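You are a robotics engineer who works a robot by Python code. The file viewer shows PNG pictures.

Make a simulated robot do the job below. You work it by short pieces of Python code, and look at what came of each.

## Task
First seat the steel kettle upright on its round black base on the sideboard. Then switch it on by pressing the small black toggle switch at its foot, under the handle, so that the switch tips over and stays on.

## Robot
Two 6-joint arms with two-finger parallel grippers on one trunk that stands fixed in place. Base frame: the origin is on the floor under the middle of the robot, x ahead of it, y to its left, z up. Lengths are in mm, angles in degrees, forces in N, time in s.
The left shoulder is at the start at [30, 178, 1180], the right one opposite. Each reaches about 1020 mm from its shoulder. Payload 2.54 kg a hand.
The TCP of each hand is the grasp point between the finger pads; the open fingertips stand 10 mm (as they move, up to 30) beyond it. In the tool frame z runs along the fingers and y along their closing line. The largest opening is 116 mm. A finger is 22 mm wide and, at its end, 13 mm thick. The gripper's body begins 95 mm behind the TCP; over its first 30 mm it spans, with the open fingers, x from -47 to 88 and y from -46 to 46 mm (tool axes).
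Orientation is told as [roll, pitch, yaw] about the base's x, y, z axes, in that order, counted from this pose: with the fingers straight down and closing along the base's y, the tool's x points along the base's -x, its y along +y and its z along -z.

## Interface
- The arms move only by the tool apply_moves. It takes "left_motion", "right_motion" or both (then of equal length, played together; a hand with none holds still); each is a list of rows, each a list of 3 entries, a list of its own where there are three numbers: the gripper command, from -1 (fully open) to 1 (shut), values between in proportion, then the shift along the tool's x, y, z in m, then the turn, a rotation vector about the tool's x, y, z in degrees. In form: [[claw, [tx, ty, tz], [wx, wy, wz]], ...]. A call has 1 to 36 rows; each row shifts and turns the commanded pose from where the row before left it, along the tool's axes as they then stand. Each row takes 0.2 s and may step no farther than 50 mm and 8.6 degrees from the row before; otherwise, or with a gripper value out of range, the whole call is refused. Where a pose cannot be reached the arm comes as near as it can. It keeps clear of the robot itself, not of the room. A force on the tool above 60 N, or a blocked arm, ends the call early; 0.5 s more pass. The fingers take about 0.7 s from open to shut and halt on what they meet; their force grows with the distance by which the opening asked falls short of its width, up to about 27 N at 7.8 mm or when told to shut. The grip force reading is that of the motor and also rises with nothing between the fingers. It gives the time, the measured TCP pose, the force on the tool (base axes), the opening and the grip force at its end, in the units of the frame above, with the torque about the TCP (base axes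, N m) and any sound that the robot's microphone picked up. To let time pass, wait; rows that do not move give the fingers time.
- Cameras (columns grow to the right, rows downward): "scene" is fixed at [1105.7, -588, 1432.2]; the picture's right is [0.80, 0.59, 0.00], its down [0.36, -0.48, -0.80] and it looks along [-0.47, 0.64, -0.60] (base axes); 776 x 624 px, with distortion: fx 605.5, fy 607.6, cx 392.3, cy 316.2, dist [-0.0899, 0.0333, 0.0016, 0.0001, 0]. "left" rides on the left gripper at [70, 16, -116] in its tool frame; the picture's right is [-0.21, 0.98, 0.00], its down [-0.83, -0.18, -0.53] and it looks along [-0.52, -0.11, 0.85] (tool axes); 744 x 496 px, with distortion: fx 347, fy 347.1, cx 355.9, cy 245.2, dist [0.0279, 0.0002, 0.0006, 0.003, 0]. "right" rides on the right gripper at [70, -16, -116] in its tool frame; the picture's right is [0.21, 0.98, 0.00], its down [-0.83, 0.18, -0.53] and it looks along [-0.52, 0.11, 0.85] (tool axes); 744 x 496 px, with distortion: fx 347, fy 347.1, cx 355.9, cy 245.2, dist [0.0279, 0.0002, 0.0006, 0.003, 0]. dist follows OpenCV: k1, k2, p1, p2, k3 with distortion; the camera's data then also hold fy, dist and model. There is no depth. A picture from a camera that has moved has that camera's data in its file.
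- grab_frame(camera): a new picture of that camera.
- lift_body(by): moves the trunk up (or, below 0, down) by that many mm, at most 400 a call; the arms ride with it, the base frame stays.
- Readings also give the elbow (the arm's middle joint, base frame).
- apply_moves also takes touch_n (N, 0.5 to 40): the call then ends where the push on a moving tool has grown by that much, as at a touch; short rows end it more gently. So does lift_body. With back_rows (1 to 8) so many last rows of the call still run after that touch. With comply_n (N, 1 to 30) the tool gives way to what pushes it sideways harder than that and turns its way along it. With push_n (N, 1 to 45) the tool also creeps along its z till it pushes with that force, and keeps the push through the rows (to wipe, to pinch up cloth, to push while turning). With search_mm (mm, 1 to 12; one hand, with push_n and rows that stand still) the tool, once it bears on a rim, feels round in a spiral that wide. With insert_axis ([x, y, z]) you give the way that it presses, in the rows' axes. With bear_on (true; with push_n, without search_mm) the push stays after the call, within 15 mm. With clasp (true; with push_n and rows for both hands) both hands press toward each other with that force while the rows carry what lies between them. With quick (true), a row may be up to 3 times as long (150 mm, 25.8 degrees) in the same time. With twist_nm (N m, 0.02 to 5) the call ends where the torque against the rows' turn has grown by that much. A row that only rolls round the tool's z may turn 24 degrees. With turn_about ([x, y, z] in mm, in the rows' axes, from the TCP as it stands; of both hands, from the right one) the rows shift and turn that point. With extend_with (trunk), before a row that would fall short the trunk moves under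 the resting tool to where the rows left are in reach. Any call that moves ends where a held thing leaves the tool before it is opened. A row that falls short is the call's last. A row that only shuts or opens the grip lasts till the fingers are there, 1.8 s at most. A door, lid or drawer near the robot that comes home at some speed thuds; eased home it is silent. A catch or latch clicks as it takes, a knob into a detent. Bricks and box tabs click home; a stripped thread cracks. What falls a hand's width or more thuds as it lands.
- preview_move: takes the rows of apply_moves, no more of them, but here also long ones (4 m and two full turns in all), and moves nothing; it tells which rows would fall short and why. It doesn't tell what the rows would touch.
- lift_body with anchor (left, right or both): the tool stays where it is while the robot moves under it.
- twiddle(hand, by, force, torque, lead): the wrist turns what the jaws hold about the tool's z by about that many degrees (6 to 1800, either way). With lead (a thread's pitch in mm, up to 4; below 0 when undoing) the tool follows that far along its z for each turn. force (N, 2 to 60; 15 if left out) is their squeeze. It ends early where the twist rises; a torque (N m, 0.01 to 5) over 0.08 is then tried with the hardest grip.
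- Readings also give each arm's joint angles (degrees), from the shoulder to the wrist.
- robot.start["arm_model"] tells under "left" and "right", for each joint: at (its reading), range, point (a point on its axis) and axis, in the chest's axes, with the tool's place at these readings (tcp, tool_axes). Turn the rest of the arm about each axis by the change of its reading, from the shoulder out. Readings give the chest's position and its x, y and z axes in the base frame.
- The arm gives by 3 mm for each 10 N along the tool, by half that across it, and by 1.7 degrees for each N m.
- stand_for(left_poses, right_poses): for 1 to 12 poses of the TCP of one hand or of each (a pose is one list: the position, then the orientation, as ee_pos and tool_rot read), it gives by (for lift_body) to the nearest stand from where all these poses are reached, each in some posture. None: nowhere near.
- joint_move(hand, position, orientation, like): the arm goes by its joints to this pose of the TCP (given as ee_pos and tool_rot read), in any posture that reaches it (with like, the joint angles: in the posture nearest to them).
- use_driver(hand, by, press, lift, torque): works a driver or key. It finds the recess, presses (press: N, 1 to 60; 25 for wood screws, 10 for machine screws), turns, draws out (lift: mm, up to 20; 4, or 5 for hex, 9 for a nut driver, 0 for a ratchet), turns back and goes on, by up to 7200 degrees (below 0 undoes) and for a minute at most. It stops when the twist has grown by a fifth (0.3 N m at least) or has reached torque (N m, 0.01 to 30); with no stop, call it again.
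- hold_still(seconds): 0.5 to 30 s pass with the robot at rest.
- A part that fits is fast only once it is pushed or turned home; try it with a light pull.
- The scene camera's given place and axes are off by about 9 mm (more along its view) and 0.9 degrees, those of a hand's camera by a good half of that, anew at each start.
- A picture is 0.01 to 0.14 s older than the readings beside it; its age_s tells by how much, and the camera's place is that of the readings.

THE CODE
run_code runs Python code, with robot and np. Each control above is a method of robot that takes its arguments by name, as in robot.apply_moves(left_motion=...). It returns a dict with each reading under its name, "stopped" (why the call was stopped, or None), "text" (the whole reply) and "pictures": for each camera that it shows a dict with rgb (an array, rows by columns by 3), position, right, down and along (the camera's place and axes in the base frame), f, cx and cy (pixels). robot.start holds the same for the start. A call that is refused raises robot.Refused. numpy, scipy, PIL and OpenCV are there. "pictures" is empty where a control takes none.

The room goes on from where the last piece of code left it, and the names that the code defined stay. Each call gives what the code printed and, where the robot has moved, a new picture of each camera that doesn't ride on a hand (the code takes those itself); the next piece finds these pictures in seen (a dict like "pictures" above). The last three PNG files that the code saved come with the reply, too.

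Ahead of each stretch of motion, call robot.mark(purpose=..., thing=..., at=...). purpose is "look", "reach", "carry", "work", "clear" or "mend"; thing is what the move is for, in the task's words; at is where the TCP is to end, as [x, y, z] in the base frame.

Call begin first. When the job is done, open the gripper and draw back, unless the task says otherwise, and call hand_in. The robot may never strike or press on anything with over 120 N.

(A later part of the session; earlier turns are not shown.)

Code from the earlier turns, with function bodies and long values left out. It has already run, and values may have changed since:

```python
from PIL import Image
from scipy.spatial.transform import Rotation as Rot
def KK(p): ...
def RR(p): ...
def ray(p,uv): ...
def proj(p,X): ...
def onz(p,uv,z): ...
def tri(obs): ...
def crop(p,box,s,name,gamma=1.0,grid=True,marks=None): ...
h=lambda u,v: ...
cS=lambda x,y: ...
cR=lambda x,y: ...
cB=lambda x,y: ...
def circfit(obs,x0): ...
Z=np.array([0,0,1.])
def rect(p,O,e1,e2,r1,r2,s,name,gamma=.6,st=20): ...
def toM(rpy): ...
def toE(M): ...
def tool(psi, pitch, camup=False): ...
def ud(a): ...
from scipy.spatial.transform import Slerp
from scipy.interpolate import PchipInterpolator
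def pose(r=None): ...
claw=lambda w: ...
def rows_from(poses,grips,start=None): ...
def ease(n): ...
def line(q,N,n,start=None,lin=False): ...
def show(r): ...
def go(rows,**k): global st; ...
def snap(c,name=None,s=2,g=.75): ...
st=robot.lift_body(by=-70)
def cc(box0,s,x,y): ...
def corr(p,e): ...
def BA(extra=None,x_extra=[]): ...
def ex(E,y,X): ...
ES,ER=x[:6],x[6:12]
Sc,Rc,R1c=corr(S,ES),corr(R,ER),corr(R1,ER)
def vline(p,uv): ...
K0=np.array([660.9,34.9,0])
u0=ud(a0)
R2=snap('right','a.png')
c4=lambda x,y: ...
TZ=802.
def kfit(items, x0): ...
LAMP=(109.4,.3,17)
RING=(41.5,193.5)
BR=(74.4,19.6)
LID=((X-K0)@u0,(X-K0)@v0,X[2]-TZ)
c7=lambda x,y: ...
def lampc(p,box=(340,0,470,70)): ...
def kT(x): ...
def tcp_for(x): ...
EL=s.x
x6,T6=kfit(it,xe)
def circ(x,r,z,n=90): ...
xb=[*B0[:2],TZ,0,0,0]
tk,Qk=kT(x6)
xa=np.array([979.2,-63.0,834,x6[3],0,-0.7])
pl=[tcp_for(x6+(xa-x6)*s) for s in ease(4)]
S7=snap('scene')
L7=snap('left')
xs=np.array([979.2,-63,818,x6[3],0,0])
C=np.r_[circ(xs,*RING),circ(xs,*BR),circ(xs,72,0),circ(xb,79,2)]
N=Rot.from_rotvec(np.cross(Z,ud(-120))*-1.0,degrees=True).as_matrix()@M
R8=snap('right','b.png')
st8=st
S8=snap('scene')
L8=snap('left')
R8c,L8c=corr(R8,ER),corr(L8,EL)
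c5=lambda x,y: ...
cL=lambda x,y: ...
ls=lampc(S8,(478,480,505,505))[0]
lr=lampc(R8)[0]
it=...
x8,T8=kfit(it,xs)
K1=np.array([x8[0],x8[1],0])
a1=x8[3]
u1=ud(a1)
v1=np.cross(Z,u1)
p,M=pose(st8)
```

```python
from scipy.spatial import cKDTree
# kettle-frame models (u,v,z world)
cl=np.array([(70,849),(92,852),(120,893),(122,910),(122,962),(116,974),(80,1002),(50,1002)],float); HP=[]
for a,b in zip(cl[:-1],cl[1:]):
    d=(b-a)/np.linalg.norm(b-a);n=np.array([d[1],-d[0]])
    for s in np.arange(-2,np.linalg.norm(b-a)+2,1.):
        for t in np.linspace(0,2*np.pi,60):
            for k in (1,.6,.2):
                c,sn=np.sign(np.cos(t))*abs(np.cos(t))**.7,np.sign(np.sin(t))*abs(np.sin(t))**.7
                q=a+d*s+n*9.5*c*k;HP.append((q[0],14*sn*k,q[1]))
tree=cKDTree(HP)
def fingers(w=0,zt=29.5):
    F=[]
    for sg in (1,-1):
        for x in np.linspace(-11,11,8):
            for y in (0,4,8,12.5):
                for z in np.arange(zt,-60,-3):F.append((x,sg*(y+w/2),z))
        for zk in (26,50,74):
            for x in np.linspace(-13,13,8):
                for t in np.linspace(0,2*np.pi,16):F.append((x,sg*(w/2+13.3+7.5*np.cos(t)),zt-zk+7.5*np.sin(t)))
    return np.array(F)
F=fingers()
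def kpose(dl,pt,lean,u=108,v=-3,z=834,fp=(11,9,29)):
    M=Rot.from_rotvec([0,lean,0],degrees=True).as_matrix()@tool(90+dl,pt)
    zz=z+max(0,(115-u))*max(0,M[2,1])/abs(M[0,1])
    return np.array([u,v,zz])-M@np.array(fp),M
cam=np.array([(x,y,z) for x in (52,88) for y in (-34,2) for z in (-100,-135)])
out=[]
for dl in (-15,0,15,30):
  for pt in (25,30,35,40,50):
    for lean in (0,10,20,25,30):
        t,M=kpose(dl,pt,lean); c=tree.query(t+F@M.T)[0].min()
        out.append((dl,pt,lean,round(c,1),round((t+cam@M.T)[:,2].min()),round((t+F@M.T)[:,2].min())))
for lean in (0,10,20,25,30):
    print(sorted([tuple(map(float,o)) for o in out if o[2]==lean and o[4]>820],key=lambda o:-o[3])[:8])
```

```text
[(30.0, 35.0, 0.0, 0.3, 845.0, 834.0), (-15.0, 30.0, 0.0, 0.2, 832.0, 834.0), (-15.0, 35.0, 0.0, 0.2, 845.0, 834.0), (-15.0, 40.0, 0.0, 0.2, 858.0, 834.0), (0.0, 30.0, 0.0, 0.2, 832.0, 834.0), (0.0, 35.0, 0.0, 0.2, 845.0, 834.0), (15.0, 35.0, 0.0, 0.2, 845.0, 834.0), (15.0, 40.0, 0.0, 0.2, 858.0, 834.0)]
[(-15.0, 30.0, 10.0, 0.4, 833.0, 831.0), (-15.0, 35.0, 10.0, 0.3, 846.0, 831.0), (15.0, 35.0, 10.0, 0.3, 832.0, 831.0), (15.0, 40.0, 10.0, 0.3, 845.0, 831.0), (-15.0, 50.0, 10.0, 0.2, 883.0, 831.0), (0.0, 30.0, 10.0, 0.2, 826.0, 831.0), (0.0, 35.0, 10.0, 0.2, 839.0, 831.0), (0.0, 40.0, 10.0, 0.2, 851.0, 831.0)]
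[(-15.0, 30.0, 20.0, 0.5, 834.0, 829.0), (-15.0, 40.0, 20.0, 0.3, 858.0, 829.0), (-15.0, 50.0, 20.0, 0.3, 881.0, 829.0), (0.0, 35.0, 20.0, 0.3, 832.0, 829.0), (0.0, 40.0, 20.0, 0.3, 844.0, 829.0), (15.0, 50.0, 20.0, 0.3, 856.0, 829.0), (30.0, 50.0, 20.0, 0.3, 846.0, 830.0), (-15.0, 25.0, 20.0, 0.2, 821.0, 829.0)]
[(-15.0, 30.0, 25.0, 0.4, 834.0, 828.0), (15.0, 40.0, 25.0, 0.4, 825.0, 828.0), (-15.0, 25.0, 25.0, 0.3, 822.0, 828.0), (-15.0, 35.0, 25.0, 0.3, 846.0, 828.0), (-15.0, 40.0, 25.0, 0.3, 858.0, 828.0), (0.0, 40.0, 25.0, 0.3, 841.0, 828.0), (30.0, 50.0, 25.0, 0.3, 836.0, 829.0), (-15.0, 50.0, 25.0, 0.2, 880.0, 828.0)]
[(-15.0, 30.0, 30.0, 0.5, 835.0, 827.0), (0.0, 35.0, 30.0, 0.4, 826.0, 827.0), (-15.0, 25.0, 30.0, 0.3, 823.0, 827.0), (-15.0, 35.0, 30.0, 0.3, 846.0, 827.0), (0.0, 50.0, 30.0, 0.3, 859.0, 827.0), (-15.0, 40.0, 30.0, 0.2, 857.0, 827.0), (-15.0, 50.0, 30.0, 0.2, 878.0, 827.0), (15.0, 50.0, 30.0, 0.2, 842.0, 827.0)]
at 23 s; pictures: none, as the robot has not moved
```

```python
from scipy.ndimage import distance_transform_edt, minimum_filter
import time
def fsurf(zt=29.5,r=3):
    g=np.stack(np.meshgrid(np.arange(-13,13.1,.5),np.arange(-21,21.1,.5),np.arange(-35,30.1,.5),indexing='ij'),-1).reshape(-1,3)
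    q=np.c_[abs(g[:,0])-(11-r),abs(g[:,1])-(12.5-r),g[:,2]-(zt-r)]
    d=np.linalg.norm(np.maximum(q,0),axis=1)+np.minimum(q.max(1),0)-r
    for zk in (26,50):
        d=np.minimum(d,np.maximum(np.hypot(abs(g[:,1])-13.3,g[:,2]-zt+zk)-7.5,abs(g[:,0])-13))
    return g[(d<=0.01)&(d>-.6)]
FS=fsurf()
FC=FS[::23]
gu,gv,gz=np.arange(60,170.),np.arange(-70,50.),np.arange(810,930.)
occ=np.ones((len(gu),len(gv),len(gz)),bool)
for q in np.array(HP):
    i=np.round(q-[60,-70,810]).astype(int)
    if (i>=0).all() and (i<occ.shape).all(): occ[tuple(i)]=False
from scipy.ndimage import binary_closing
DT=distance_transform_edt(~binary_closing(~occ,iterations=3))
def fsd(P,zt=29.5,r=3):
    q=np.stack([abs(P[...,0])-(11-r),abs(P[...,1])-(12.5-r),P[...,2]-(zt-r)],-1)
    return np.linalg.norm(np.maximum(q,0),axis=-1)+np.minimum(q.max(-1),0)-r
SW=np.array([(u,v,834.) for u in (102,104,106,108,110,112,113.5) for v in np.linspace(-9,9,10)])
UU,VV=np.meshgrid(np.arange(108,134,1.),np.arange(-18,22,1.),indexing='ij')
def evalM(M):
    c=np.stack([UU,VV,0*UU+862],-1)  # tip centre
    for _ in range(7):
        P=(SW[None,None]-c[:,:,None])@M+[0,0,29.5]
        c[...,2]-=fsd(P).min(-1)
    g=np.hypot(*np.gradient(c[...,2])); ok=(g<np.tan(np.radians(36)))&(c[...,2]>828)
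    W=(FC-[0,0,29.5])@M.T; cl_=np.zeros(UU.shape)
    for i,j in zip(*np.nonzero(ok)):
        k=np.clip(np.round(W+c[i,j]+[0,0,2]-[60,-70,810]).astype(int),0,np.array(DT.shape)-1); cl_[i,j]=DT[k[:,0],k[:,1],k[:,2]].min()
    m=np.minimum(distance_transform_edt(np.pad(ok,1))[1:-1,1:-1],cl_); i=np.unravel_index(np.argmax(m+.01*cl_),m.shape)
    return m[i],c[i],cl_[i]
t0=time.time();out=[]
for dl in (-20,0,20):
  for pt in (20,30,45,60):
    for lean in (15,28,105,118):
        M=tool(90+dl,pt)
        if lean>90: M=M@Rot.from_euler('z',-90,degrees=True).as_matrix()
        M=Rot.from_rotvec([0,lean%90,0],degrees=True).as_matrix()@M
        m,c,k=evalM(M); t=c-M[:,2]*29.5
        out.append((round(float(m),1),dl,pt,lean,c.round(1).tolist(),round(float(k),1),round((t+cam@M.T)[:,2].min())))
for o in sorted(out,reverse=True):print(o)
print(time.time()-t0)
```

```text
(5.0, 20, 30, 28, [119.0, 3.0, 840.6], 5.1, 790)
(5.0, 20, 20, 118, [119.0, 17.0, 843.1], 6.3, 822)
(5.0, 20, 20, 28, [120.0, 5.0, 841.2], 5.9, 768)
(4.9, 0, 20, 118, [121.0, 0.0, 842.2], 4.9, 838)
(4.7, 0, 20, 28, [122.0, 0.0, 840.2], 4.7, 790)
(4.4, 20, 30, 118, [118.0, 12.0, 842.5], 4.4, 841)
(4.1, -20, 60, 118, [115.0, -13.0, 831.3], 4.1, 901)
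(4.0, 20, 20, 15, [120.0, 1.0, 842.0], 4.4, 783)
(4.0, 0, 30, 118, [122.0, 2.0, 840.5], 4.6, 855)
(3.7, 0, 45, 118, [121.0, 4.0, 838.6], 3.7, 877)
(3.2, 20, 45, 118, [118.0, 18.0, 840.1], 3.7, 866)
(3.2, 20, 30, 15, [119.0, 1.0, 841.2], 3.5, 808)
(3.2, -20, 20, 118, [124.0, -2.0, 840.7], 3.3, 859)
(3.0, 20, 60, 118, [117.0, 17.0, 837.9], 3.2, 887)
(3.0, 20, 20, 105, [120.0, 1.0, 843.5], 3.7, 852)
(3.0, 0, 60, 118, [121.0, 3.0, 835.8], 4.1, 893)
(3.0, 0, 30, 28, [123.0, -1.0, 838.4], 3.5, 812)
(3.0, 0, 20, 105, [122.0, -2.0, 842.9], 3.0, 861)
(3.0, 0, 20, 15, [123.0, -2.0, 841.2], 4.1, 795)
(3.0, -20, 45, 118, [124.0, -1.0, 837.0], 4.1, 893)
(3.0, -20, 30, 118, [124.0, -2.0, 839.4], 3.5, 874)
(2.8, 20, 45, 28, [120.0, 3.0, 837.9], 3.0, 824)
(2.2, -20, 20, 28, [125.0, -5.0, 838.5], 2.2, 814)
(2.0, 20, 30, 105, [119.0, 0.0, 842.6], 2.2, 872)
(2.0, 0, 60, 105, [119.0, -15.0, 828.9], 3.3, 914)
(1.7, 0, 60, 15, [120.0, -14.0, 829.3], 1.7, 886)
(1.7, 0, 30, 15, [124.0, -2.0, 839.9], 1.7, 820)
(1.7, -20, 60, 105, [117.0, -17.0, 829.5], 1.7, 921)
(1.7, -20, 20, 105, [125.0, -6.0, 842.2], 1.7, 873)
(1.4, 0, 60, 28, [123.0, 1.0, 833.9], 1.4, 878)
(1.4, 0, 45, 28, [124.0, -1.0, 835.8], 2.4, 846)
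(1.4, -20, 60, 28, [118.0, -16.0, 828.7], 2.2, 897)
(1.4, -20, 30, 28, [126.0, -6.0, 836.9], 1.7, 837)
(1.4, -20, 20, 15, [126.0, -7.0, 840.5], 1.7, 809)
(1.0, 20, 60, 28, [120.0, 20.0, 835.5], 1.4, 858)
(1.0, 20, 45, 15, [122.0, 2.0, 838.3], 1.0, 845)
(1.0, 0, 30, 105, [124.0, -2.0, 841.2], 1.7, 879)
(1.0, -20, 45, 28, [126.0, -6.0, 834.4], 1.7, 870)
(1.0, -20, 30, 105, [126.0, -6.0, 840.4], 1.4, 890)
(0.0, 20, 60, 105, [108.0, -18.0, 831.4], 0.0, 911)
(0.0, 20, 60, 15, [108.0, -18.0, 831.4], 0.0, 876)
(0.0, 20, 45, 105, [108.0, -18.0, 828.0], 0.0, 885)
(0.0, 0, 45, 105, [108.0, -18.0, 821.4], 0.0, 886)
(0.0, 0, 45, 15, [108.0, -18.0, 814.2], 0.0, 834)
(0.0, -20, 60, 15, [108.0, -18.0, 829.0], 0.0, 899)
(0.0, -20, 45, 105, [108.0, -18.0, 826.2], 0.0, 900)
(0.0, -20, 45, 15, [108.0, -18.0, 826.2], 0.0, 860)
(0.0, -20, 30, 15, [108.0, -18.0, 818.1], 0.0, 813)
3.6652798652648926
at 23 s; pictures: none, as the robot has not moved
```

```python
Q1=np.c_[u1,v1,Z]
E1,E2=onz(Sc,h(790,880),TZ),onz(Sc,h(871,1190),TZ); ed=(E2-E1)/np.linalg.norm(E2-E1); en=np.array([ed[1],-ed[0],0]); print(E1,E2,en)
def tabclear(W): return np.hypot(np.maximum((W-E1)@en,0),np.maximum(W[:,2]-TZ,0)).min()
camg=np.array([(x,y,z) for x in np.linspace(30,90,8) for y in np.linspace(-36,4,6) for z in np.linspace(-95,-140,6)])
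body=np.array([(x,y,z) for x in np.linspace(-47,35,5) for y in np.linspace(-46,46,5) for z in np.linspace(-90,-250,6)])
out=[]
for dl in (10,20,30,40,50):
  for pt in (25,30,35,40):
    for lean in (20,26):
        M=Rot.from_rotvec([0,lean,0],degrees=True).as_matrix()@tool(90+dl,pt)
        m,c,k=evalM(M); t=K1+Q1@(c-M[:,2]*29.5)-10*Z; Mw=Q1@M
        out.append((round(float(m),1),dl,pt,lean,c.round(1).tolist(),round(float(k),1),round(tabclear(t+camg@Mw.T)),round(tabclear(t+body@Mw.T)),round(np.degrees(np.arcsin(-M[2,2])))))
for o in sorted(out,reverse=True):print(o)
```

```text
[ 767.41 -134.92  802.  ] [ 935.97 -288.92  802.  ] [-0.67 -0.74  0.  ]
(4.7, 30, 25, 26, [118.0, 14.0, 841.8], 4.7, 0, 20, 10)
(4.7, 10, 25, 26, [121.0, 2.0, 840.3], 4.7, 0, 21, 18)
(4.6, 20, 30, 26, [119.0, 3.0, 840.7], 4.6, 0, 30, 19)
(4.6, 20, 25, 26, [119.0, 3.0, 841.2], 4.6, 0, 20, 14)
(4.2, 20, 25, 20, [119.0, 2.0, 841.5], 4.2, 0, 27, 17)
(4.1, 40, 30, 26, [116.0, 16.0, 842.1], 4.2, 18, 27, 12)
(4.1, 40, 25, 26, [116.0, 17.0, 842.6], 4.1, 10, 18, 7)
(4.1, 20, 30, 20, [119.0, 2.0, 840.8], 4.1, 0, 37, 22)
(4.0, 50, 30, 26, [115.0, 18.0, 842.5], 4.4, 27, 27, 9)
(4.0, 50, 25, 26, [115.0, 18.0, 842.8], 4.6, 21, 17, 4)
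(4.0, 40, 35, 26, [116.0, 17.0, 841.5], 4.1, 22, 36, 17)
(4.0, 40, 25, 20, [117.0, 18.0, 842.2], 4.9, 17, 25, 11)
(4.0, 30, 35, 26, [118.0, 4.0, 840.5], 5.0, 13, 39, 20)
(4.0, 30, 30, 26, [118.0, 3.0, 841.2], 4.4, 7, 30, 15)
(4.0, 30, 30, 20, [118.0, 5.0, 841.3], 4.4, 10, 37, 19)
(3.7, 50, 25, 20, [115.0, 18.0, 842.9], 3.7, 27, 25, 9)
(3.7, 30, 25, 20, [118.0, 3.0, 841.9], 3.7, 5, 27, 14)
(3.7, 10, 30, 26, [121.0, 1.0, 839.7], 3.7, 0, 31, 23)
(3.6, 30, 40, 26, [117.0, 3.0, 840.2], 3.6, 19, 47, 24)
(3.6, 30, 35, 20, [118.0, 3.0, 840.6], 4.1, 16, 46, 24)
(3.6, 20, 35, 26, [119.0, 2.0, 840.0], 3.7, 2, 39, 23)
(3.6, 10, 25, 20, [121.0, 0.0, 840.8], 4.1, 0, 28, 20)
(3.3, 50, 35, 26, [114.0, 18.0, 842.2], 3.3, 31, 36, 14)
(3.3, 40, 30, 20, [116.0, 17.0, 842.1], 3.3, 21, 35, 16)
(3.2, 40, 40, 26, [116.0, 9.0, 840.7], 3.3, 30, 46, 21)
(3.0, 50, 40, 26, [114.0, 19.0, 841.5], 4.1, 36, 44, 19)
(3.0, 50, 35, 20, [115.0, 19.0, 841.8], 4.1, 36, 44, 19)
(3.0, 50, 30, 20, [115.0, 19.0, 842.3], 4.6, 31, 35, 14)
(3.0, 40, 40, 20, [116.0, 6.0, 840.7], 3.0, 35, 54, 26)
(3.0, 40, 35, 20, [117.0, 4.0, 841.0], 3.7, 30, 45, 21)
(3.0, 30, 40, 20, [118.0, 3.0, 840.0], 3.0, 24, 55, 28)
(3.0, 20, 40, 26, [120.0, 3.0, 838.8], 3.0, 14, 48, 28)
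(3.0, 20, 35, 20, [120.0, 2.0, 840.0], 3.0, 8, 46, 26)
(3.0, 10, 35, 26, [122.0, 1.0, 838.6], 3.7, 3, 40, 27)
(3.0, 10, 30, 20, [122.0, 0.0, 839.8], 3.7, 0, 38, 25)
(2.2, 50, 40, 20, [114.0, 14.0, 841.5], 2.2, 42, 53, 24)
(2.2, 10, 40, 26, [122.0, 2.0, 837.8], 2.2, 15, 49, 31)
(2.2, 10, 35, 20, [122.0, 0.0, 839.1], 2.4, 9, 47, 29)
(2.0, 20, 40, 20, [121.0, 2.0, 838.8], 2.4, 21, 56, 31)
(1.4, 10, 40, 20, [123.0, 0.0, 838.2], 2.2, 21, 56, 34)
at 23 s; pictures: none, as the robot has not moved
```

```python
Mk=Rot.from_rotvec([0,24,0],degrees=True).as_matrix()@tool(120,35)
m,ck,k=evalM(Mk); print(m,ck,k)
Ms=Q1@Mk; Ts=K1+Q1@(ck-Mk[:,2]*29.5)
back=-Ms[:,2].copy(); back[2]*=.4; back/=np.linalg.norm(back)
Tpre=Ts+3*Z+30*back
p,M=pose()
wp=np.array([p,p-v1*28+Z*2,p-v1*58-Z*8+u1*2,(p-v1*75+Tpre)/2-v1*8-Z*12+u1*3,Tpre]); tt=[0,.2,.42,.72,1]
ip=PchipInterpolator(tt,wp); sl=Slerp([0,1],Rot.from_matrix([M,Ms])); n=15; pl=[];gs=[]
for si in (0.5*ease(n)+0.5*np.arange(1,n+1)/n):
    a=np.clip((si-.3)/.7,0,1); w=46*(1-np.clip((si-.42)/.3,0,1))
    pl.append((ip(si),sl(a).as_matrix())); gs.append(claw(w))
    W=(pl[-1][0]+fingers(max(w,46*(1-np.clip((si-.6)/.3,0,1))))@pl[-1][1].T-K1)@Q1
    print(round(si,2),((pl[-1][0]-K1)@Q1),round(w),round(tree.query(W)[0].min(),1),round(np.hypot(W[:,0],W[:,1]).min()),round(tabclear(pl[-1][0]+camg@pl[-1][1].T)))
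rows=rows_from(pl,gs)
print(max(np.linalg.norm(r[1]) for r in rows),max(np.linalg.norm(r[2]) for r in rows),toE(Ms))
print(robot.preview_move(right_motion=rows_from(pl+[(Ts,Ms),(Ts-12*Z,Ms)],gs+[1,1]))['text'])
```

```text
4.0 [118.     4.   840.57] 4.242640687119285
0.04 [122.49  -3.9  937.97] 46 5.0 78 131
0.09 [122.41 -11.11 938.68] 46 8.4 78 132
0.15 [122.46 -19.63 938.97] 46 8.6 80 132
0.22 [122.7  -29.31 938.87] 46 10.8 83 132
0.3 [122.75 -41.16 936.52] 46 13.8 86 129
0.38 [123.46 -52.3  931.93] 46 17.4 89 119
0.46 [126.25 -58.65 925.59] 40 21.0 93 108
0.54 [131.03 -62.72 913.96] 27 25.4 98 93
0.62 [136.44 -64.89 899.99] 15 28.3 105 77
0.7 [141.13 -64.72 887.82] 2 26.2 114 64
0.78 [144.71 -62.02 879.2 ] 0 24.5 120 54
0.85 [148.09 -57.17 871.98] 0 22.9 125 47
0.91 [151.06 -51.14 866.17] 0 20.9 129 42
0.96 [153.46 -44.93 861.75] 0 19.4 129 41
1.0 [155.21 -39.45 858.65] 0 18.7 130 41
0.015140269318401213 4.292016862283021 [ 44.58 -59.88 -36.76]
every row is in reach
at 23 s; pictures: scene
```

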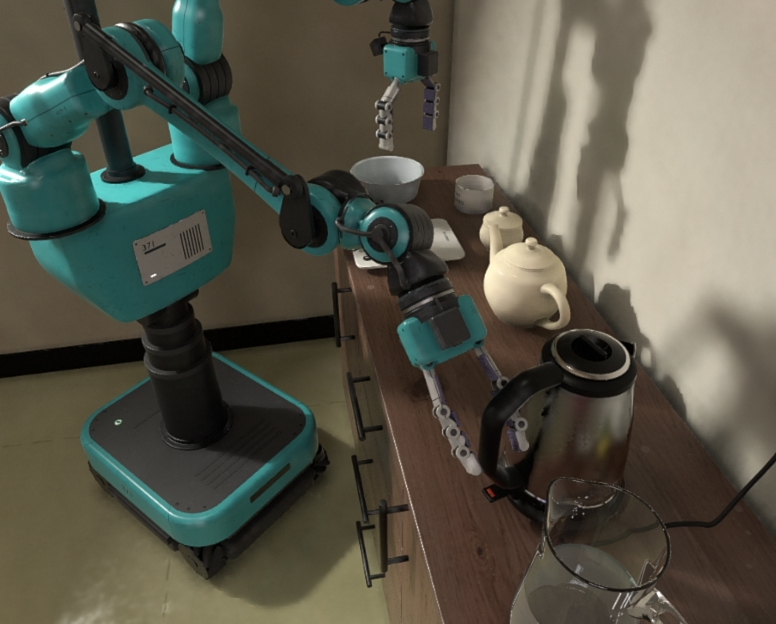

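```python
robot.mark(purpose='reach',thing='toggle switch',at=[float(x) for x in Tpre])
go(rows)
R9=snap('right','b.png'); st9=st
S9=snap('scene'); L9=snap('left')
p,M=pose()
tipc=np.array([p+M@[x,y,29.5] for x in (-11,11) for y in (-12.5,0,12.5)])
swc=np.array([K1+Q1@[u,v,834] for u in (90,115) for v in (-9.5,9.5)])
crop(S9,(410,440,530,530),10,'a.png',.6,marks=proj(Sc,np.r_[tipc,swc]))
crop(R9,(290,110,470,270),7,'c.png',.6,marks=proj(corr(R9,ER),np.r_[tipc,swc]))
print((p-K1)@Q1)
```

```text
t: 27.0
right_ee_pos: [870.0, -177.1, 857.7]
right_tool_rot: [41.9, -59.6, -34.9]
right_wrist_force: [-0.1, -0.1, -0.2]
right_moment: [0.02, -0.01, 0.0]
right_gripper_width: 0.1
right_grasp_force: 22.8
right_joint angles: [4.1, 71.0, 0.0, 146.4, 33.1, 26.5, -14.7]
right_elbow: [360.7, -202.1, 1225.9]
right joints allow a turn about the tool's z of: [180.0, -150.0]
trunk travel left (down, up): [-158.0, 382.0]
chest position: [3.6, -0.6, 1107.1]
[153.25 -38.77 857.7 ]
at 27 s; pictures: scene, b.png, a.png, c.png
```

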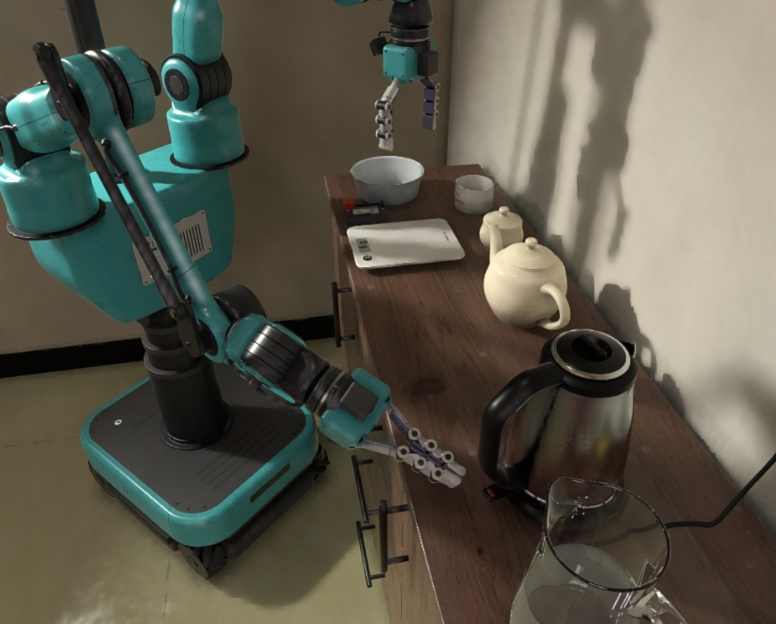

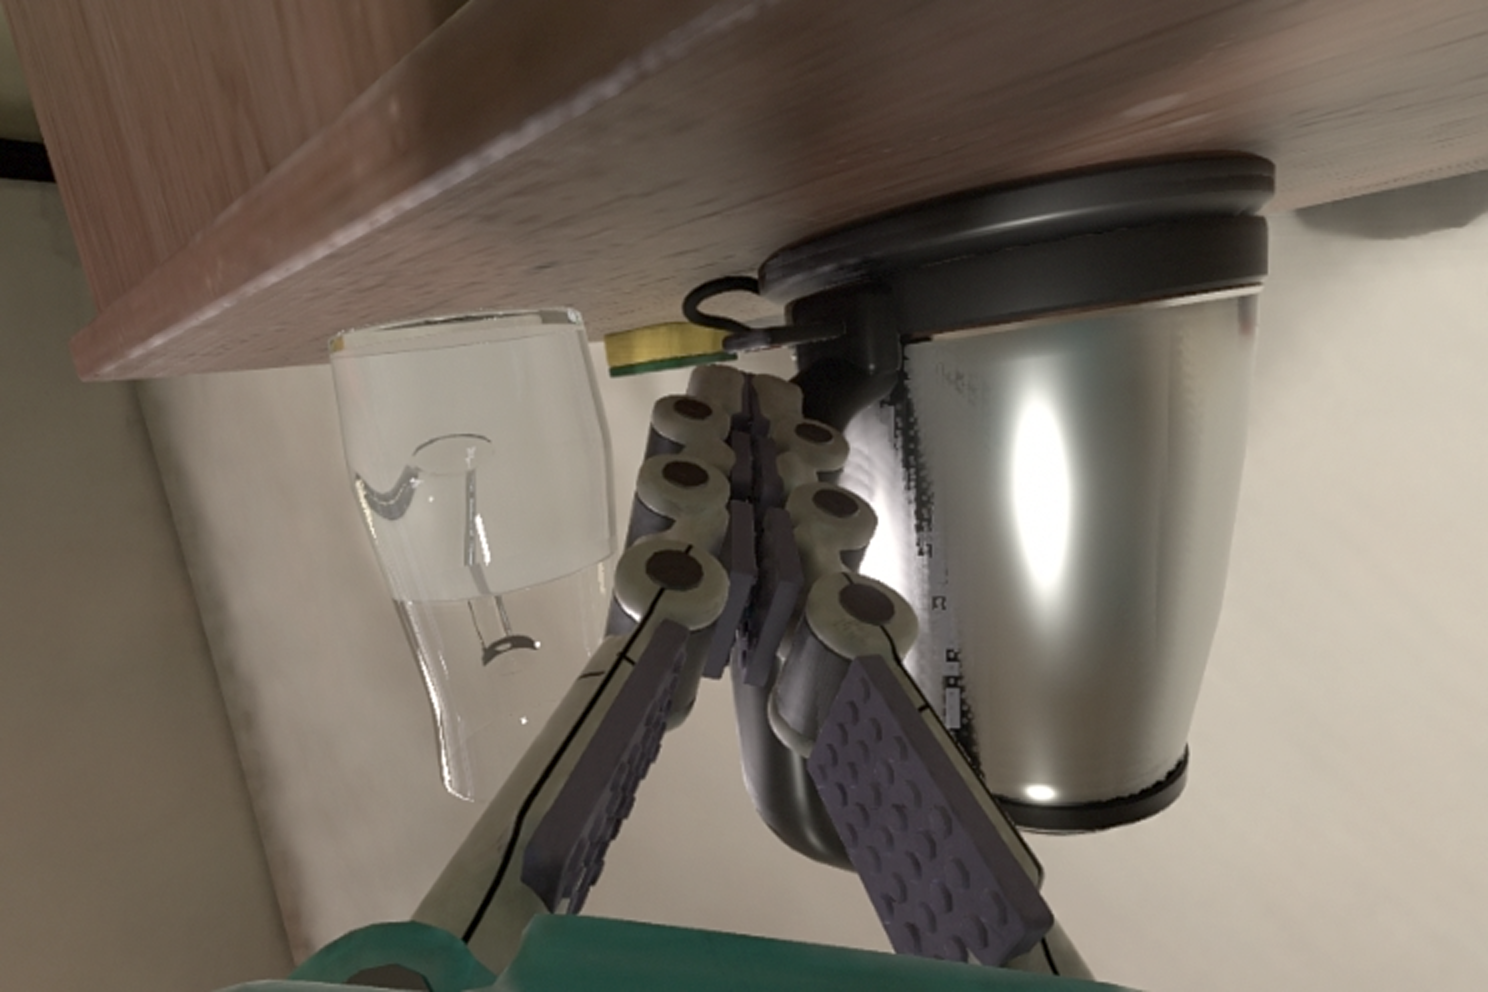

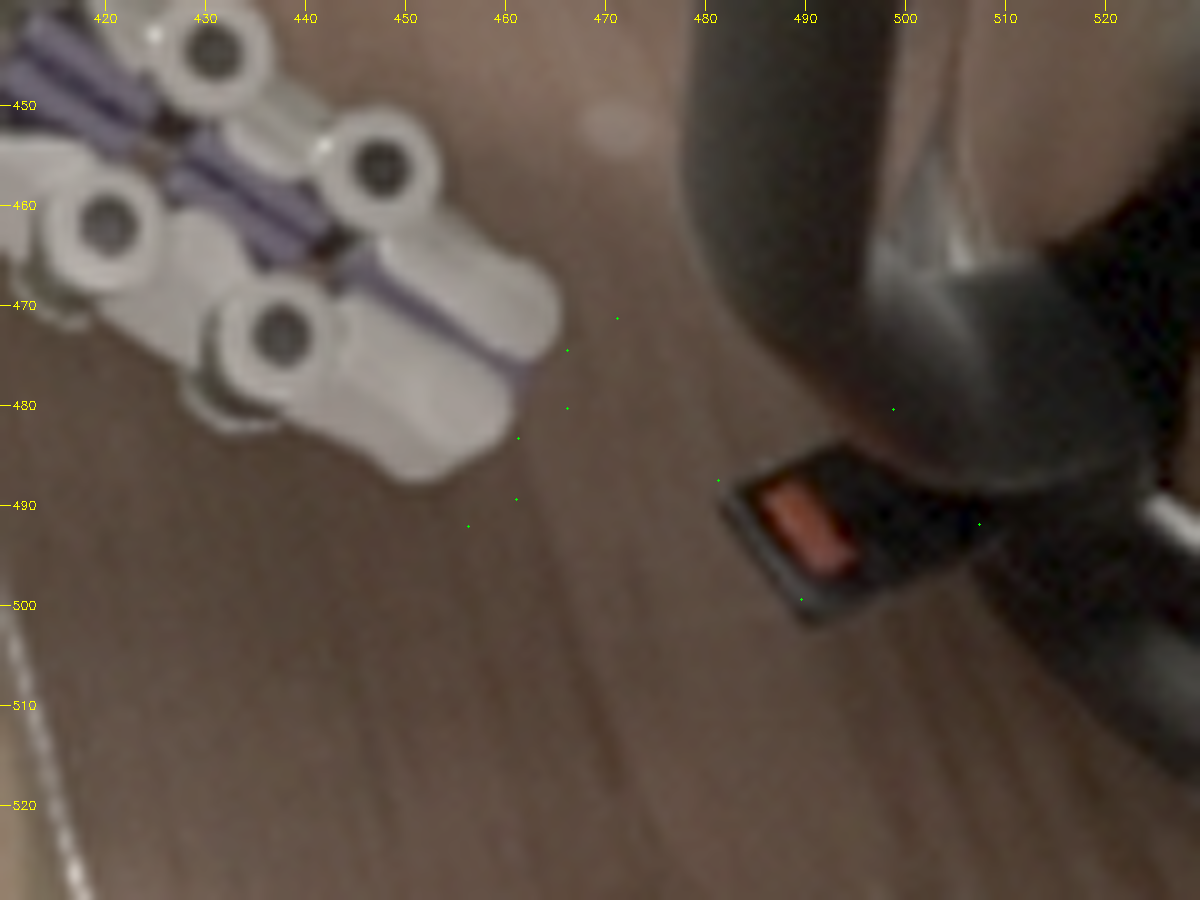

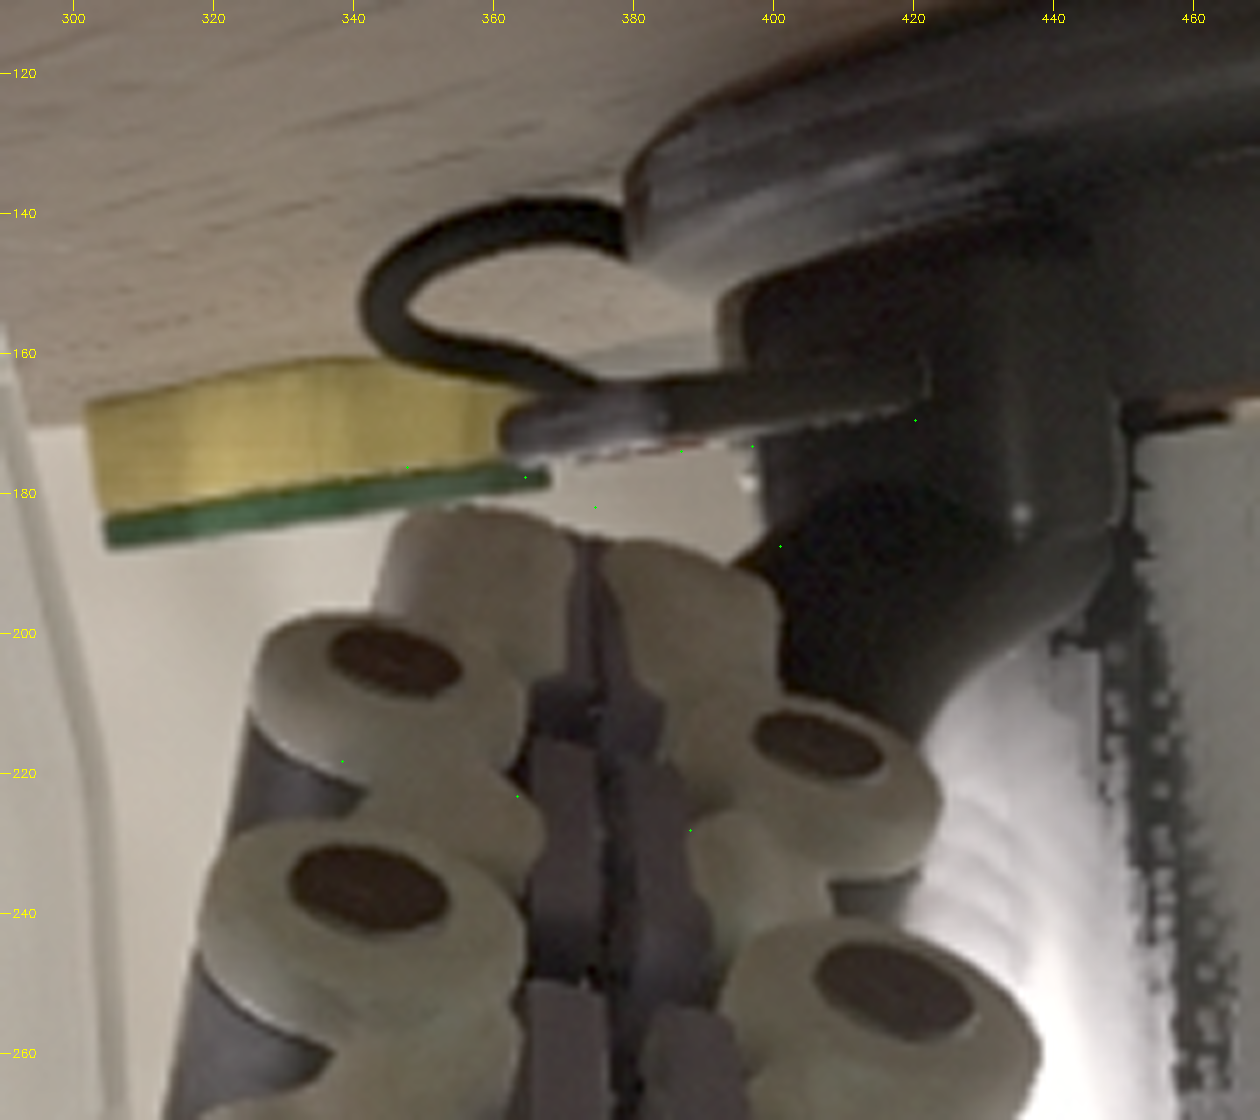

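```python
p,M=pose(); o,d=ray(corr(R9,ER),cc((290,110),7,592,538)); o=M.T@(o-p);d=M.T@d; print('tip',o+d*(11-o[0])/d[0])
o,d=ray(Sc,cc((410,440),10,530,383)); o=M.T@(o-p);d=M.T@d; print('tip',o+d*(-11-o[0])/d[0])
ZT=24.5
Ts=K1+Q1@(np.array([117.5,4,839.6])-Mk[:,2]*ZT)
robot.mark(purpose='reach',thing='toggle switch',at=[float(x) for x in Ts+3*Z])
go(rows_from(line(Ts+3*Z,Ms,7),[1]*7),touch_n=3)
def look(tag=''):
    Rn=snap('right'); Sn=snap('scene'); Ln=snap('left'); p,M=pose()
    crop(Sn,(420,440,540,530),8,'a.png',.6,marks=proj(Sc,swc))
    crop(Rn,(290,100,490,260),6,'c.png',.55,marks=proj(corr(Rn,ER),swc)); Image.open('c.png').rotate(180).save('c.png')
    crop(Ln,(130,380,230,460),8,'b.png',.6); Image.open('b.png').rotate(180).save('b.png')
    print('tip centre',(p+M[:,2]*ZT-K1)@Q1); return Rn,Sn,Ln
R10,S10,L10=look()
```

```text
tip [11.   -0.46 24.11]
tip [-11.     0.08  24.21]
t: 29.0
right_ee_pos: [901.1, -172.8, 850.3]
right_tool_rot: [44.1, -59.8, -36.5]
right_wrist_force: [-0.5, -0.1, -0.3]
right_moment: [0.01, 0.03, 0.01]
right_gripper_width: 0.1
right_grasp_force: 22.4
right_joint angles: [3.6, 75.5, 0.0, 141.4, 34.8, 25.8, -15.6]
right_elbow: [372.2, -201.1, 1199.8]
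right joints allow a turn about the tool's z of: [190.0, -150.0]
trunk travel left (down, up): [-158.0, 382.0]
chest position: [3.7, -0.6, 1107.1]
tip centre [119.79   3.88 841.45]
at 29 s; pictures: scene, a.png, c.png, b.png
```

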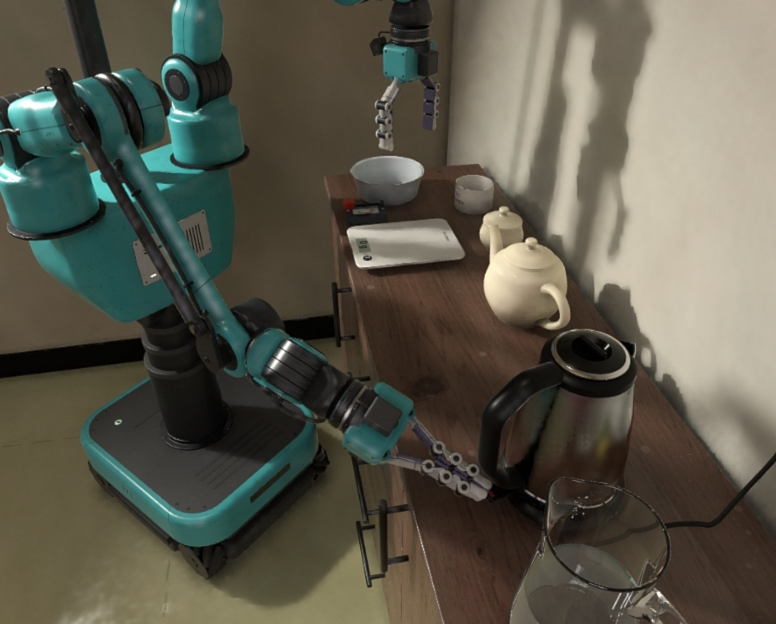

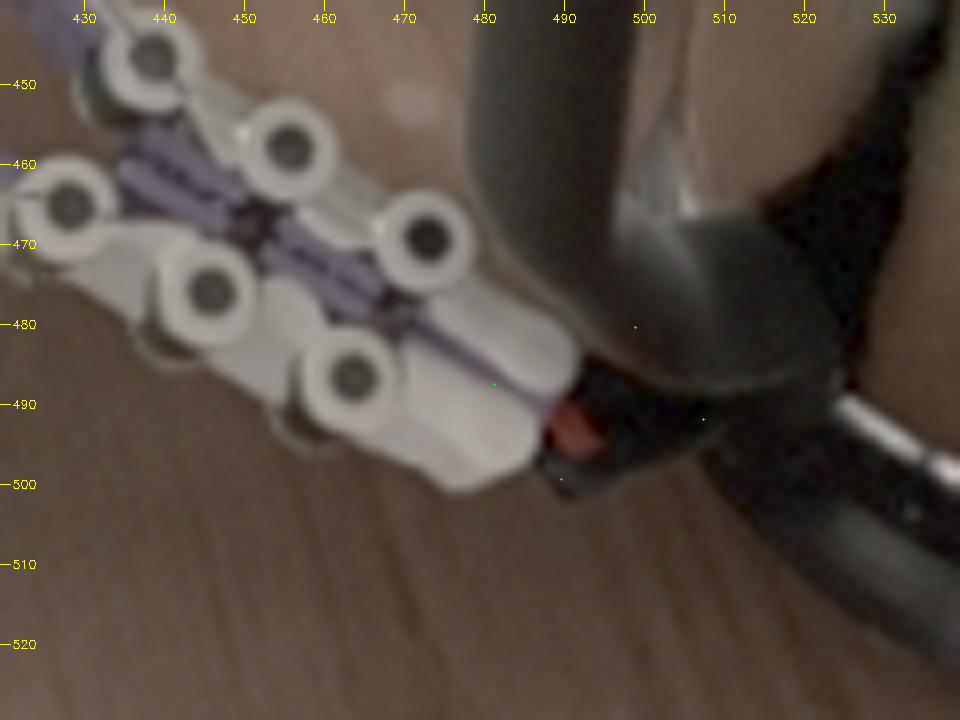

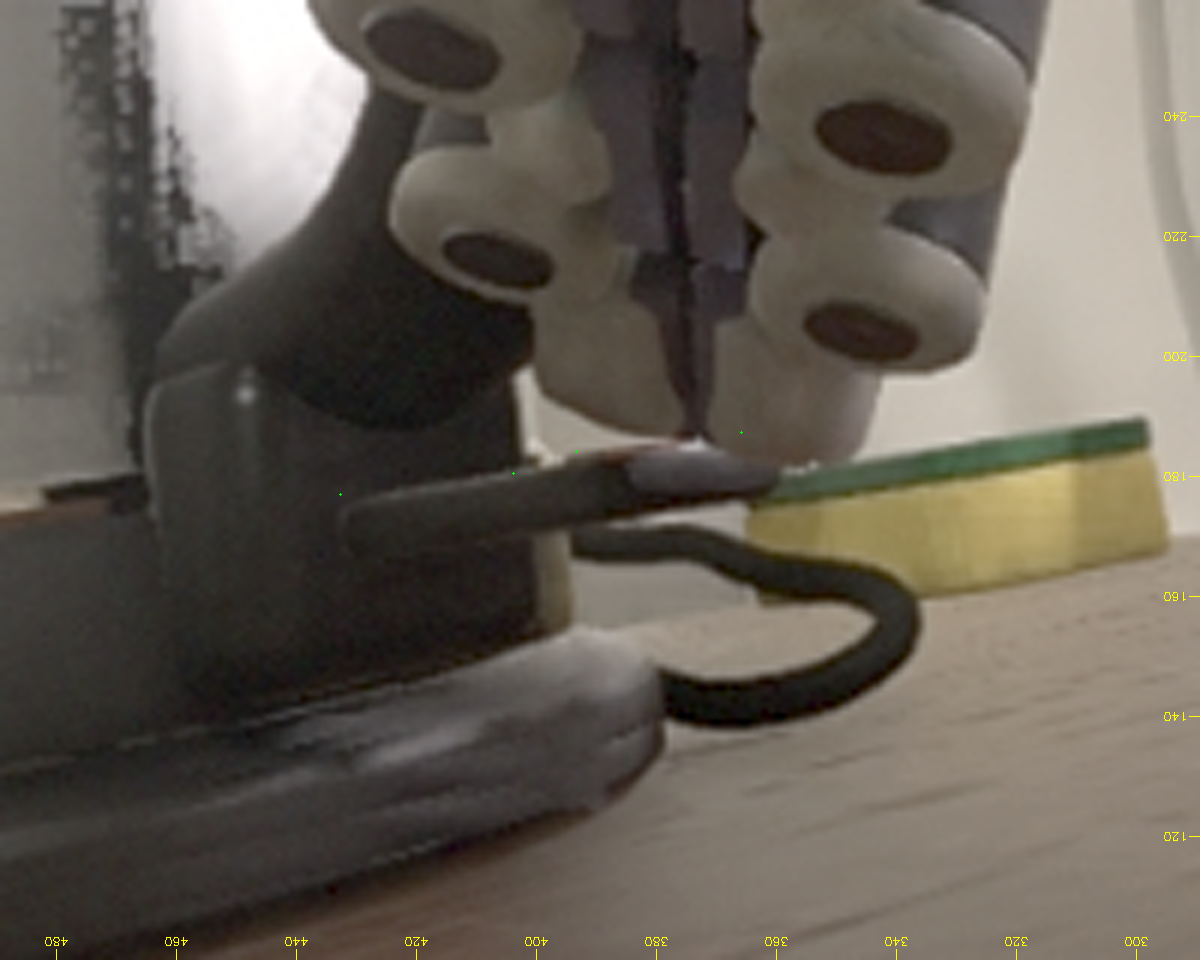

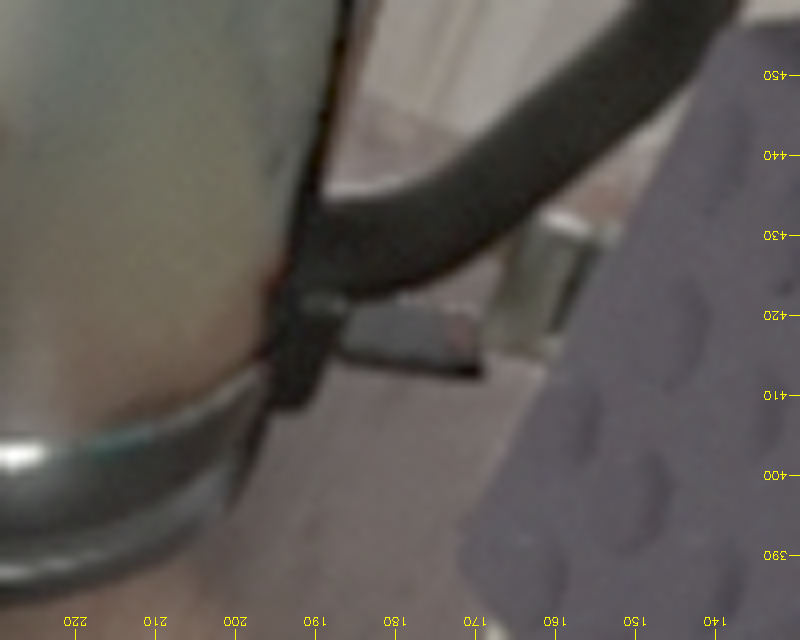

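```python
p,M=pose()
pl=[(p-u1*2.2+v1*.5,M),(p-u1*4+v1*1-Z*.3,M)]+[(p-u1*(4+.25*i)+v1*1-Z*(.3+1.2*i),M) for i in range(1,10)]
robot.mark(purpose='work',thing='toggle switch',at=[float(x) for x in pl[-1][0]])
go(rows_from(pl,[1]*len(pl)),touch_n=5)
R11,S11,L11=look()
```

```text
t: 30.5
right_ee_pos: [905.1, -169.6, 850.2]
right_tool_rot: [43.9, -59.8, -36.3]
right_wrist_force: [-1.7, -1.5, 0.9]
right_moment: [-0.05, 0.02, -0.06]
right_gripper_width: 0.1
right_grasp_force: 22.4
right_joint angles: [3.4, 75.9, 0.0, 140.9, 34.2, 25.7, -15.1]
right_elbow: [374.9, -200.6, 1193.8]
right joints allow a turn about the tool's z of: [190.0, -150.0]
trunk travel left (down, up): [-158.0, 382.0]
chest position: [3.5, -0.9, 1107.1]
stopped in row 5 (right hand): the force on the tool changed by as much as was asked; the commanded pose now lies on the row's line, as far along as the tool got
tip centre [115.07   5.85 841.32]
at 31 s; pictures: scene, a.png, c.png, b.png
```

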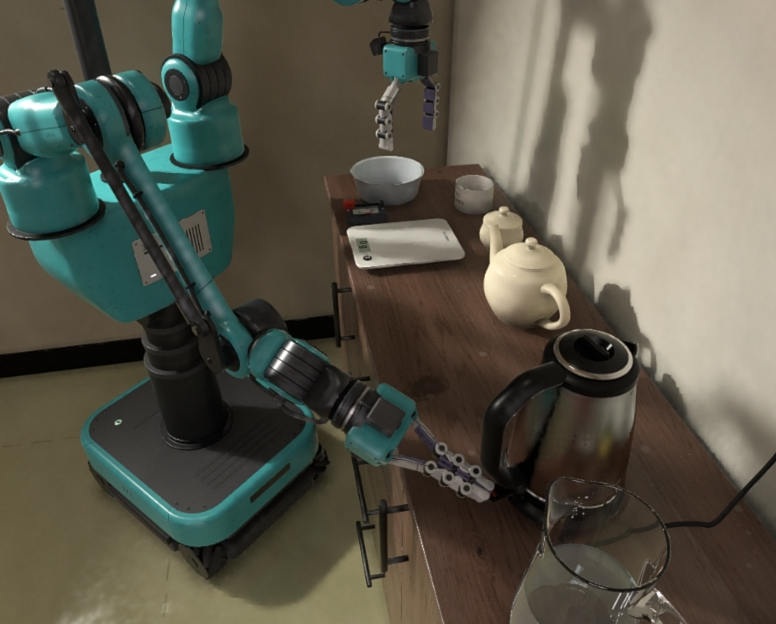

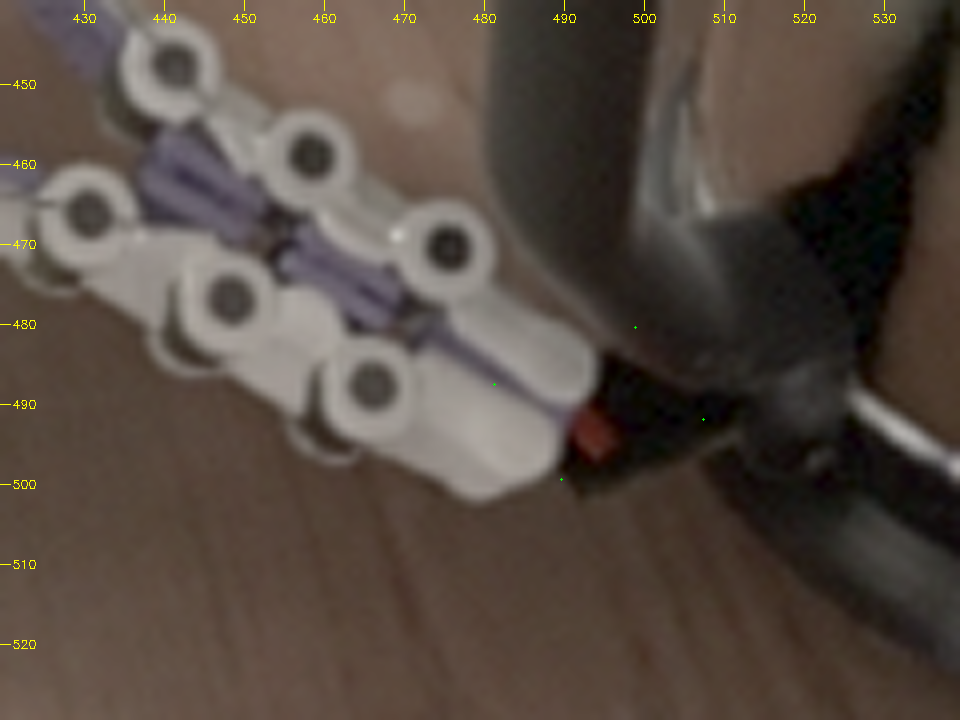

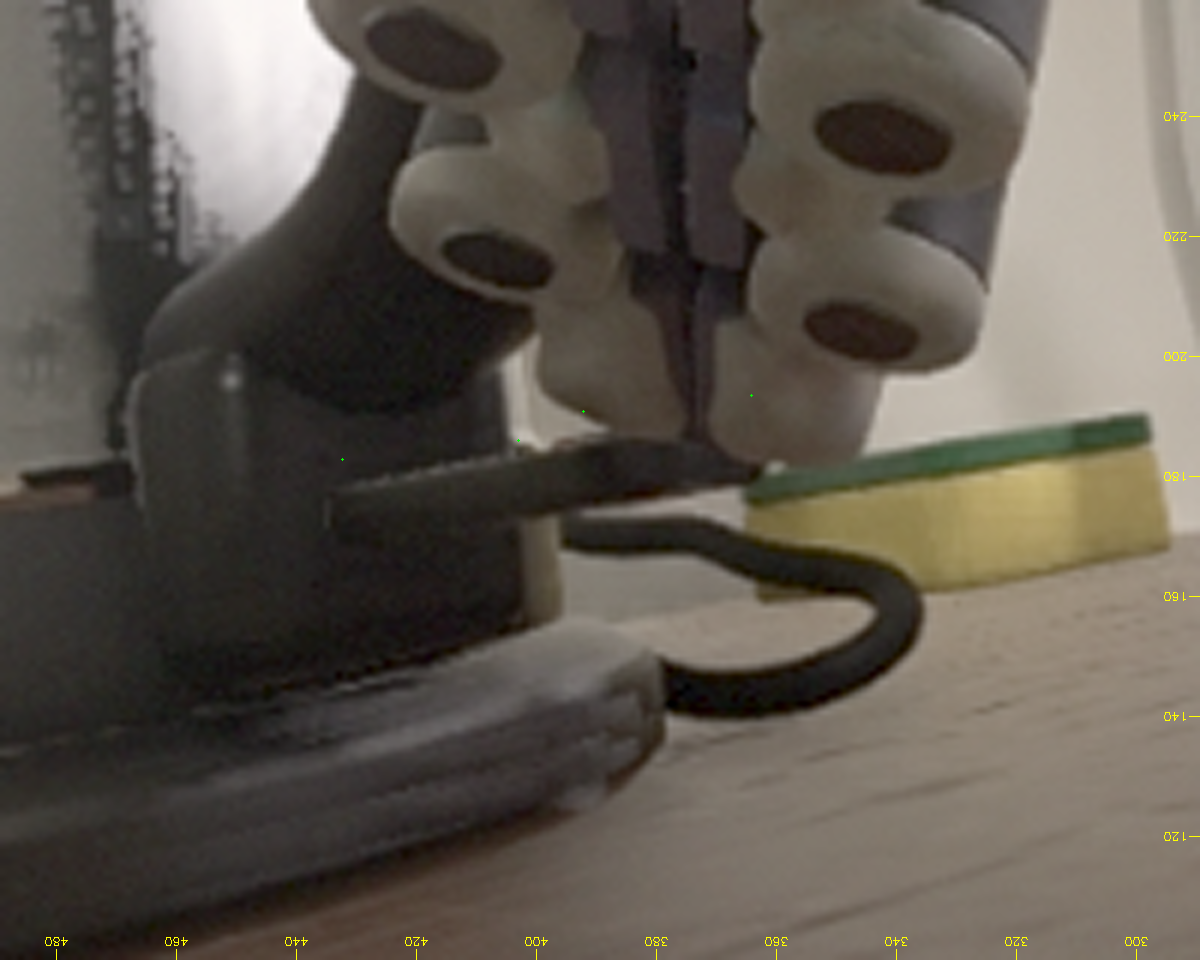

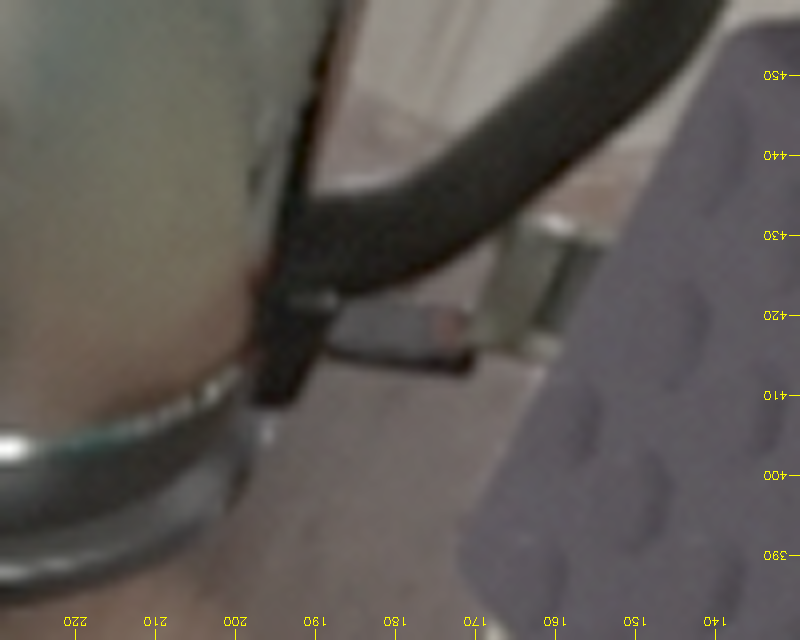

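```python
p,M=pose()
pl=[(p-Z*1.25*i,M) for i in range(1,9)]
robot.mark(purpose='work',thing='toggle switch',at=[float(x) for x in pl[-1][0]])
go(rows_from(pl,[1]*len(pl)),touch_n=8)
R12,S12,L12=look()
```

```text
t: 32.4
right_ee_pos: [904.3, -168.8, 841.3]
right_tool_rot: [44.7, -60.1, -36.6]
right_wrist_force: [0.1, 1.2, 2.4]
right_moment: [0.03, -0.07, 0.02]
right_gripper_width: 0.1
right_grasp_force: 22.4
right_joint angles: [3.5, 77.5, 0.0, 141.4, 35.7, 25.6, -16.5]
right_elbow: [374.6, -198.1, 1186.6]
right joints allow a turn about the tool's z of: [190.0, -150.0]
trunk travel left (down, up): [-158.0, 382.0]
chest position: [3.5, -0.3, 1107.1]
heard: click
tip centre [114.58   4.72 832.62]
at 32 s; pictures: scene, a.png, c.png, b.png
```

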